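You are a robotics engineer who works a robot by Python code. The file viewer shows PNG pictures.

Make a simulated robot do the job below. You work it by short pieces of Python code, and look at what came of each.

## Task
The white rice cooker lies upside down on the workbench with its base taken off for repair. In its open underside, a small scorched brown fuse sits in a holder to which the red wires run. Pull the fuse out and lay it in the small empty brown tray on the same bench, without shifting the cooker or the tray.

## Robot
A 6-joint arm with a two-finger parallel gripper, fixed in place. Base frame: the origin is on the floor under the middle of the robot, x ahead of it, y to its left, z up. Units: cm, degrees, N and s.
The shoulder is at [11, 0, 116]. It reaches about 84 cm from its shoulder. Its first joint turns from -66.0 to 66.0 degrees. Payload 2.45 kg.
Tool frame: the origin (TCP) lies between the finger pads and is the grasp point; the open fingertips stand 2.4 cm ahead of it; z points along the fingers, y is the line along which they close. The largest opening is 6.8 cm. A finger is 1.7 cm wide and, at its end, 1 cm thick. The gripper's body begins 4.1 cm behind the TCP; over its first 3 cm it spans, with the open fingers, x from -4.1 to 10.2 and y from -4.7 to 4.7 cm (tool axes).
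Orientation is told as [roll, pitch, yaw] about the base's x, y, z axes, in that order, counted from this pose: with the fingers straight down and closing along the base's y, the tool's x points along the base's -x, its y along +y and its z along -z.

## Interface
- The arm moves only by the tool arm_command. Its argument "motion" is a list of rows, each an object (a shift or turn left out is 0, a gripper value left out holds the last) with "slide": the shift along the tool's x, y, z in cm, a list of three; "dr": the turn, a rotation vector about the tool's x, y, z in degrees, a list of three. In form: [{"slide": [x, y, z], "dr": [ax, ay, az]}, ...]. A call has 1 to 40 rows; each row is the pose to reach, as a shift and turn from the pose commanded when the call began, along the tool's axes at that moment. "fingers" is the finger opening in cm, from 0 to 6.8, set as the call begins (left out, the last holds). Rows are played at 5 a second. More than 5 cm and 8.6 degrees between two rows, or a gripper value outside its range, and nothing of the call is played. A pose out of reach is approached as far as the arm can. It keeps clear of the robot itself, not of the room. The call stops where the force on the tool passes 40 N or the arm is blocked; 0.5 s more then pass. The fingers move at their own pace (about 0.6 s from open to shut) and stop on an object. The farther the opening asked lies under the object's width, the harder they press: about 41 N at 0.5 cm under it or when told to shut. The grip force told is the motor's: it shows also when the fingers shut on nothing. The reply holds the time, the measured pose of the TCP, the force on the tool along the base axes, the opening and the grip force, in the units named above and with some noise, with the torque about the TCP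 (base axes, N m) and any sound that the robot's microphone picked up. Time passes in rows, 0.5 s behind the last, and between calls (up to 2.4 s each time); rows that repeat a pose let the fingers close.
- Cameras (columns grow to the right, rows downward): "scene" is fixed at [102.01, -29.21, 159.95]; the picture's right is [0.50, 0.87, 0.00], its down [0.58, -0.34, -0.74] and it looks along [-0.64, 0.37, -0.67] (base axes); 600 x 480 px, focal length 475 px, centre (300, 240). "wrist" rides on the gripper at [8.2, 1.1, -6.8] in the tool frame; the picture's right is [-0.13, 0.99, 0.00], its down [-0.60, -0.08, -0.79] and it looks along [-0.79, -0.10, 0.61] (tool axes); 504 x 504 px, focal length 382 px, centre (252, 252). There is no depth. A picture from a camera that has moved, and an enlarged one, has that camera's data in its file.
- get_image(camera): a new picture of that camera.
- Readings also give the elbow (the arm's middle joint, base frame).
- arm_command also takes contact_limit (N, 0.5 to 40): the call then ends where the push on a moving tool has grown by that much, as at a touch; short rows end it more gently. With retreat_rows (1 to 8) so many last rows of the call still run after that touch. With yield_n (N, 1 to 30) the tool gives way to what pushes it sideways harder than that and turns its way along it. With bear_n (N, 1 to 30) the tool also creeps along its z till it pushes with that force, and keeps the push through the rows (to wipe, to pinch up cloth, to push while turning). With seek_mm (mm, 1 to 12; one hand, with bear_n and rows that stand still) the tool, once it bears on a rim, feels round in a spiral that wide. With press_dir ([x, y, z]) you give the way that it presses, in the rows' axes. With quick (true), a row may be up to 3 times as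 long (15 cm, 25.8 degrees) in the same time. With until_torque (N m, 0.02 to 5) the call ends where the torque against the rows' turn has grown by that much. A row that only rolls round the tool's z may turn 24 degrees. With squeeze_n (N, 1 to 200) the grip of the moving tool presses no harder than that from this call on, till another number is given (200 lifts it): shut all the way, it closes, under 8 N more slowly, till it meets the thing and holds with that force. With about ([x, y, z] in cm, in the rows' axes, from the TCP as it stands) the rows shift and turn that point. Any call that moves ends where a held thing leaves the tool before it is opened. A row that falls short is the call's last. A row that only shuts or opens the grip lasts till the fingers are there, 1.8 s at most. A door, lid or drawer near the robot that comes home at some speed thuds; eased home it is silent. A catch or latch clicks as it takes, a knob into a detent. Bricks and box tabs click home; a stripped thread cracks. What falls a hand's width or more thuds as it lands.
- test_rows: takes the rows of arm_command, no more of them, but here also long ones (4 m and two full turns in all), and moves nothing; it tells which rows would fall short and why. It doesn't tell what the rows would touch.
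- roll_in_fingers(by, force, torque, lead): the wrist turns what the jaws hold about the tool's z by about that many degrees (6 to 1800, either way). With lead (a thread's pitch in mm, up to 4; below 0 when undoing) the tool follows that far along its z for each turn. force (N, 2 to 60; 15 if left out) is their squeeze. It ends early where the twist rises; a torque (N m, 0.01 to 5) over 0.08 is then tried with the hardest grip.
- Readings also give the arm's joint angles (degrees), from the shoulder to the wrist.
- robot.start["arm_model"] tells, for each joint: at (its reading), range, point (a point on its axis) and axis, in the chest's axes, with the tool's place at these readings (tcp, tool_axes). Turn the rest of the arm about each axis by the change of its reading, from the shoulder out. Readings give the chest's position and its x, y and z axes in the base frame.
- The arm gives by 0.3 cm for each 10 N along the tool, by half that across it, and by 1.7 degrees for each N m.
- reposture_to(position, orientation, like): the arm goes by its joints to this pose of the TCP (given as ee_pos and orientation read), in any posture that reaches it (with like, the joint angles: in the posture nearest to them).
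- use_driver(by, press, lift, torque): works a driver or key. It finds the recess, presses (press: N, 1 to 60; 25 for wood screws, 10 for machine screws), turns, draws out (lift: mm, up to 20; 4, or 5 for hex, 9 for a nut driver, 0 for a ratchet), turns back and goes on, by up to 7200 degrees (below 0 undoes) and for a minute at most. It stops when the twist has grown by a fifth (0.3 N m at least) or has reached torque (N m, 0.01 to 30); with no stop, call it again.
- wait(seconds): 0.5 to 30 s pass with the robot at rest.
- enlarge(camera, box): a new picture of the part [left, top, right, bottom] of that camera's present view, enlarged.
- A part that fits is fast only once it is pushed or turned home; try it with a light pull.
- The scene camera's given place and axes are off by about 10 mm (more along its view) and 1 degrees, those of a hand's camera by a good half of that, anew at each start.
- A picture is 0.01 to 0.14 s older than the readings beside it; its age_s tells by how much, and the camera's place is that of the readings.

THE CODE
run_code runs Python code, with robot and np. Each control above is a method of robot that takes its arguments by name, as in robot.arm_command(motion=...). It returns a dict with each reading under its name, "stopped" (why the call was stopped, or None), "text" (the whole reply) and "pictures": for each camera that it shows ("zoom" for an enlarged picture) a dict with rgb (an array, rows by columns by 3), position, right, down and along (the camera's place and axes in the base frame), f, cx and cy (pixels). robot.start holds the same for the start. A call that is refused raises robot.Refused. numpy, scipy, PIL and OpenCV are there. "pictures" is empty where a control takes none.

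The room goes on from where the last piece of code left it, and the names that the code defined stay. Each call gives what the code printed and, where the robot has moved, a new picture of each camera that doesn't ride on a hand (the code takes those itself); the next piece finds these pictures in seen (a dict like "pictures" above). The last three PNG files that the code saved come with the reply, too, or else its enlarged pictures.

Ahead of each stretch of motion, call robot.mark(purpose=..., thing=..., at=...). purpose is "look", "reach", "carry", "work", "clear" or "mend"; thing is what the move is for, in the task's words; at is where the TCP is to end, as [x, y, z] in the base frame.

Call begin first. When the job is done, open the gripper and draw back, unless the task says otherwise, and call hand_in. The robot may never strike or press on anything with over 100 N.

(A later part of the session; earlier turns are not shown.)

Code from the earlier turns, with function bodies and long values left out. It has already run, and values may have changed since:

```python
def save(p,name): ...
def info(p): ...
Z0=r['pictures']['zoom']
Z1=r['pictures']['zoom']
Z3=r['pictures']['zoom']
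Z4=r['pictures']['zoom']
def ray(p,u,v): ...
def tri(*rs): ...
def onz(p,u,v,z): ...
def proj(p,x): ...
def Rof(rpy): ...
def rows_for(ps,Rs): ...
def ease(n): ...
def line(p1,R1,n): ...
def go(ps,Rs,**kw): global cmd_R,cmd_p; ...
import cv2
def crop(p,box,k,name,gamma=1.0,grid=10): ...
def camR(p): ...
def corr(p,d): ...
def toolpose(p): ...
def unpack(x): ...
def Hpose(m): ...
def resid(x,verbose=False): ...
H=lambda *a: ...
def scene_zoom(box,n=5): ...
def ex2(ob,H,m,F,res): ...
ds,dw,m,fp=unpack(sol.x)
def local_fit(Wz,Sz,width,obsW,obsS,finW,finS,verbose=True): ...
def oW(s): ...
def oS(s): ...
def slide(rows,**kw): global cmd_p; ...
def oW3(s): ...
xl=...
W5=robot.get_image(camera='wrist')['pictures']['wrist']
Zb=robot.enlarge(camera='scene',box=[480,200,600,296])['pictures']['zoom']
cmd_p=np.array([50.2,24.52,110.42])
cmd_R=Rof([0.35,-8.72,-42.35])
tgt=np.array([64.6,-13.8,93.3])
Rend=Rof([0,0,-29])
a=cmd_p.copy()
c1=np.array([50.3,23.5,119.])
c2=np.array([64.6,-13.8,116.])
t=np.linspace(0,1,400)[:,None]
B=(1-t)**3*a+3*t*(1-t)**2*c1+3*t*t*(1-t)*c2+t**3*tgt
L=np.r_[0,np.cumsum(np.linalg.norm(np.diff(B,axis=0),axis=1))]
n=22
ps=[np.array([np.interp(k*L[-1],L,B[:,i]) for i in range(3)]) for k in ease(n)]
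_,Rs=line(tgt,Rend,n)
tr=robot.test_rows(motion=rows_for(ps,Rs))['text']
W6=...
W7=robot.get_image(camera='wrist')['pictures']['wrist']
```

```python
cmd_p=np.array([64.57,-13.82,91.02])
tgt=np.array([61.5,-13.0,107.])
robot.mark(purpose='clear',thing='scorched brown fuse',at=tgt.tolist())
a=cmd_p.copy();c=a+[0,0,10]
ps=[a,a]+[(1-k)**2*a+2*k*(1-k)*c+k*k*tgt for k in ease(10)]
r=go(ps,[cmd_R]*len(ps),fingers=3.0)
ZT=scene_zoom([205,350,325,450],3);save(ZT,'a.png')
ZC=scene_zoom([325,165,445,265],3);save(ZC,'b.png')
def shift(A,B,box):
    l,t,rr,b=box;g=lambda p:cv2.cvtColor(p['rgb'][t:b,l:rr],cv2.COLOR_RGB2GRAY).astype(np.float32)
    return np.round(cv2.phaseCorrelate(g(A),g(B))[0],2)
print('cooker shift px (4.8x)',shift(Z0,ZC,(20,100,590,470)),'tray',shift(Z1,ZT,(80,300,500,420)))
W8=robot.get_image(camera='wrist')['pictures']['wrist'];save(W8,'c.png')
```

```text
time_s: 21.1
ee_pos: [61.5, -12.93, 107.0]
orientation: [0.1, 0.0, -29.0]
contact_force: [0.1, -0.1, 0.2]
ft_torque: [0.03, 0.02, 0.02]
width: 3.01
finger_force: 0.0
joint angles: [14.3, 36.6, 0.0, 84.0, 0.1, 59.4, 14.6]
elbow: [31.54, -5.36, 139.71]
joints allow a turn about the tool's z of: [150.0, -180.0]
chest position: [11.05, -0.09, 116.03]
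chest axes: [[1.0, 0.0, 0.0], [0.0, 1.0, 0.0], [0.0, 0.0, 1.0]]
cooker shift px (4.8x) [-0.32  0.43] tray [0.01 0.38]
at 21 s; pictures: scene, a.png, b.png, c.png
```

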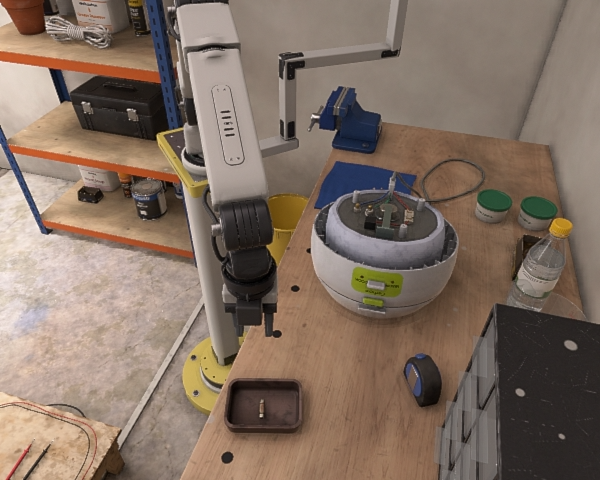

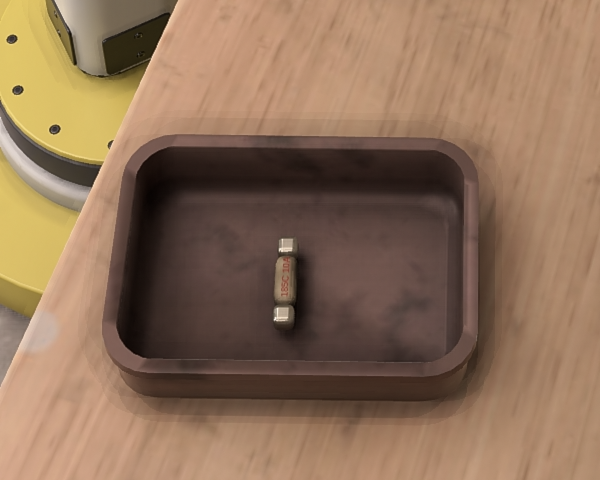

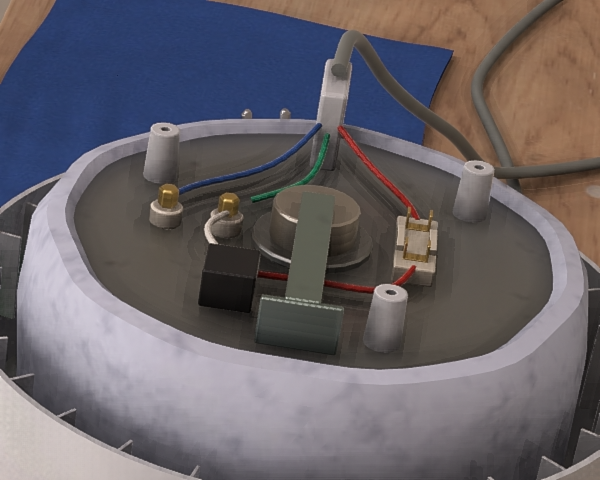

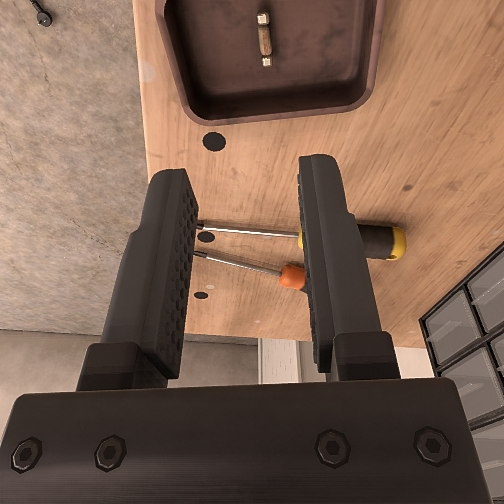

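Request:
hand_in()

```text
Handed in.
```

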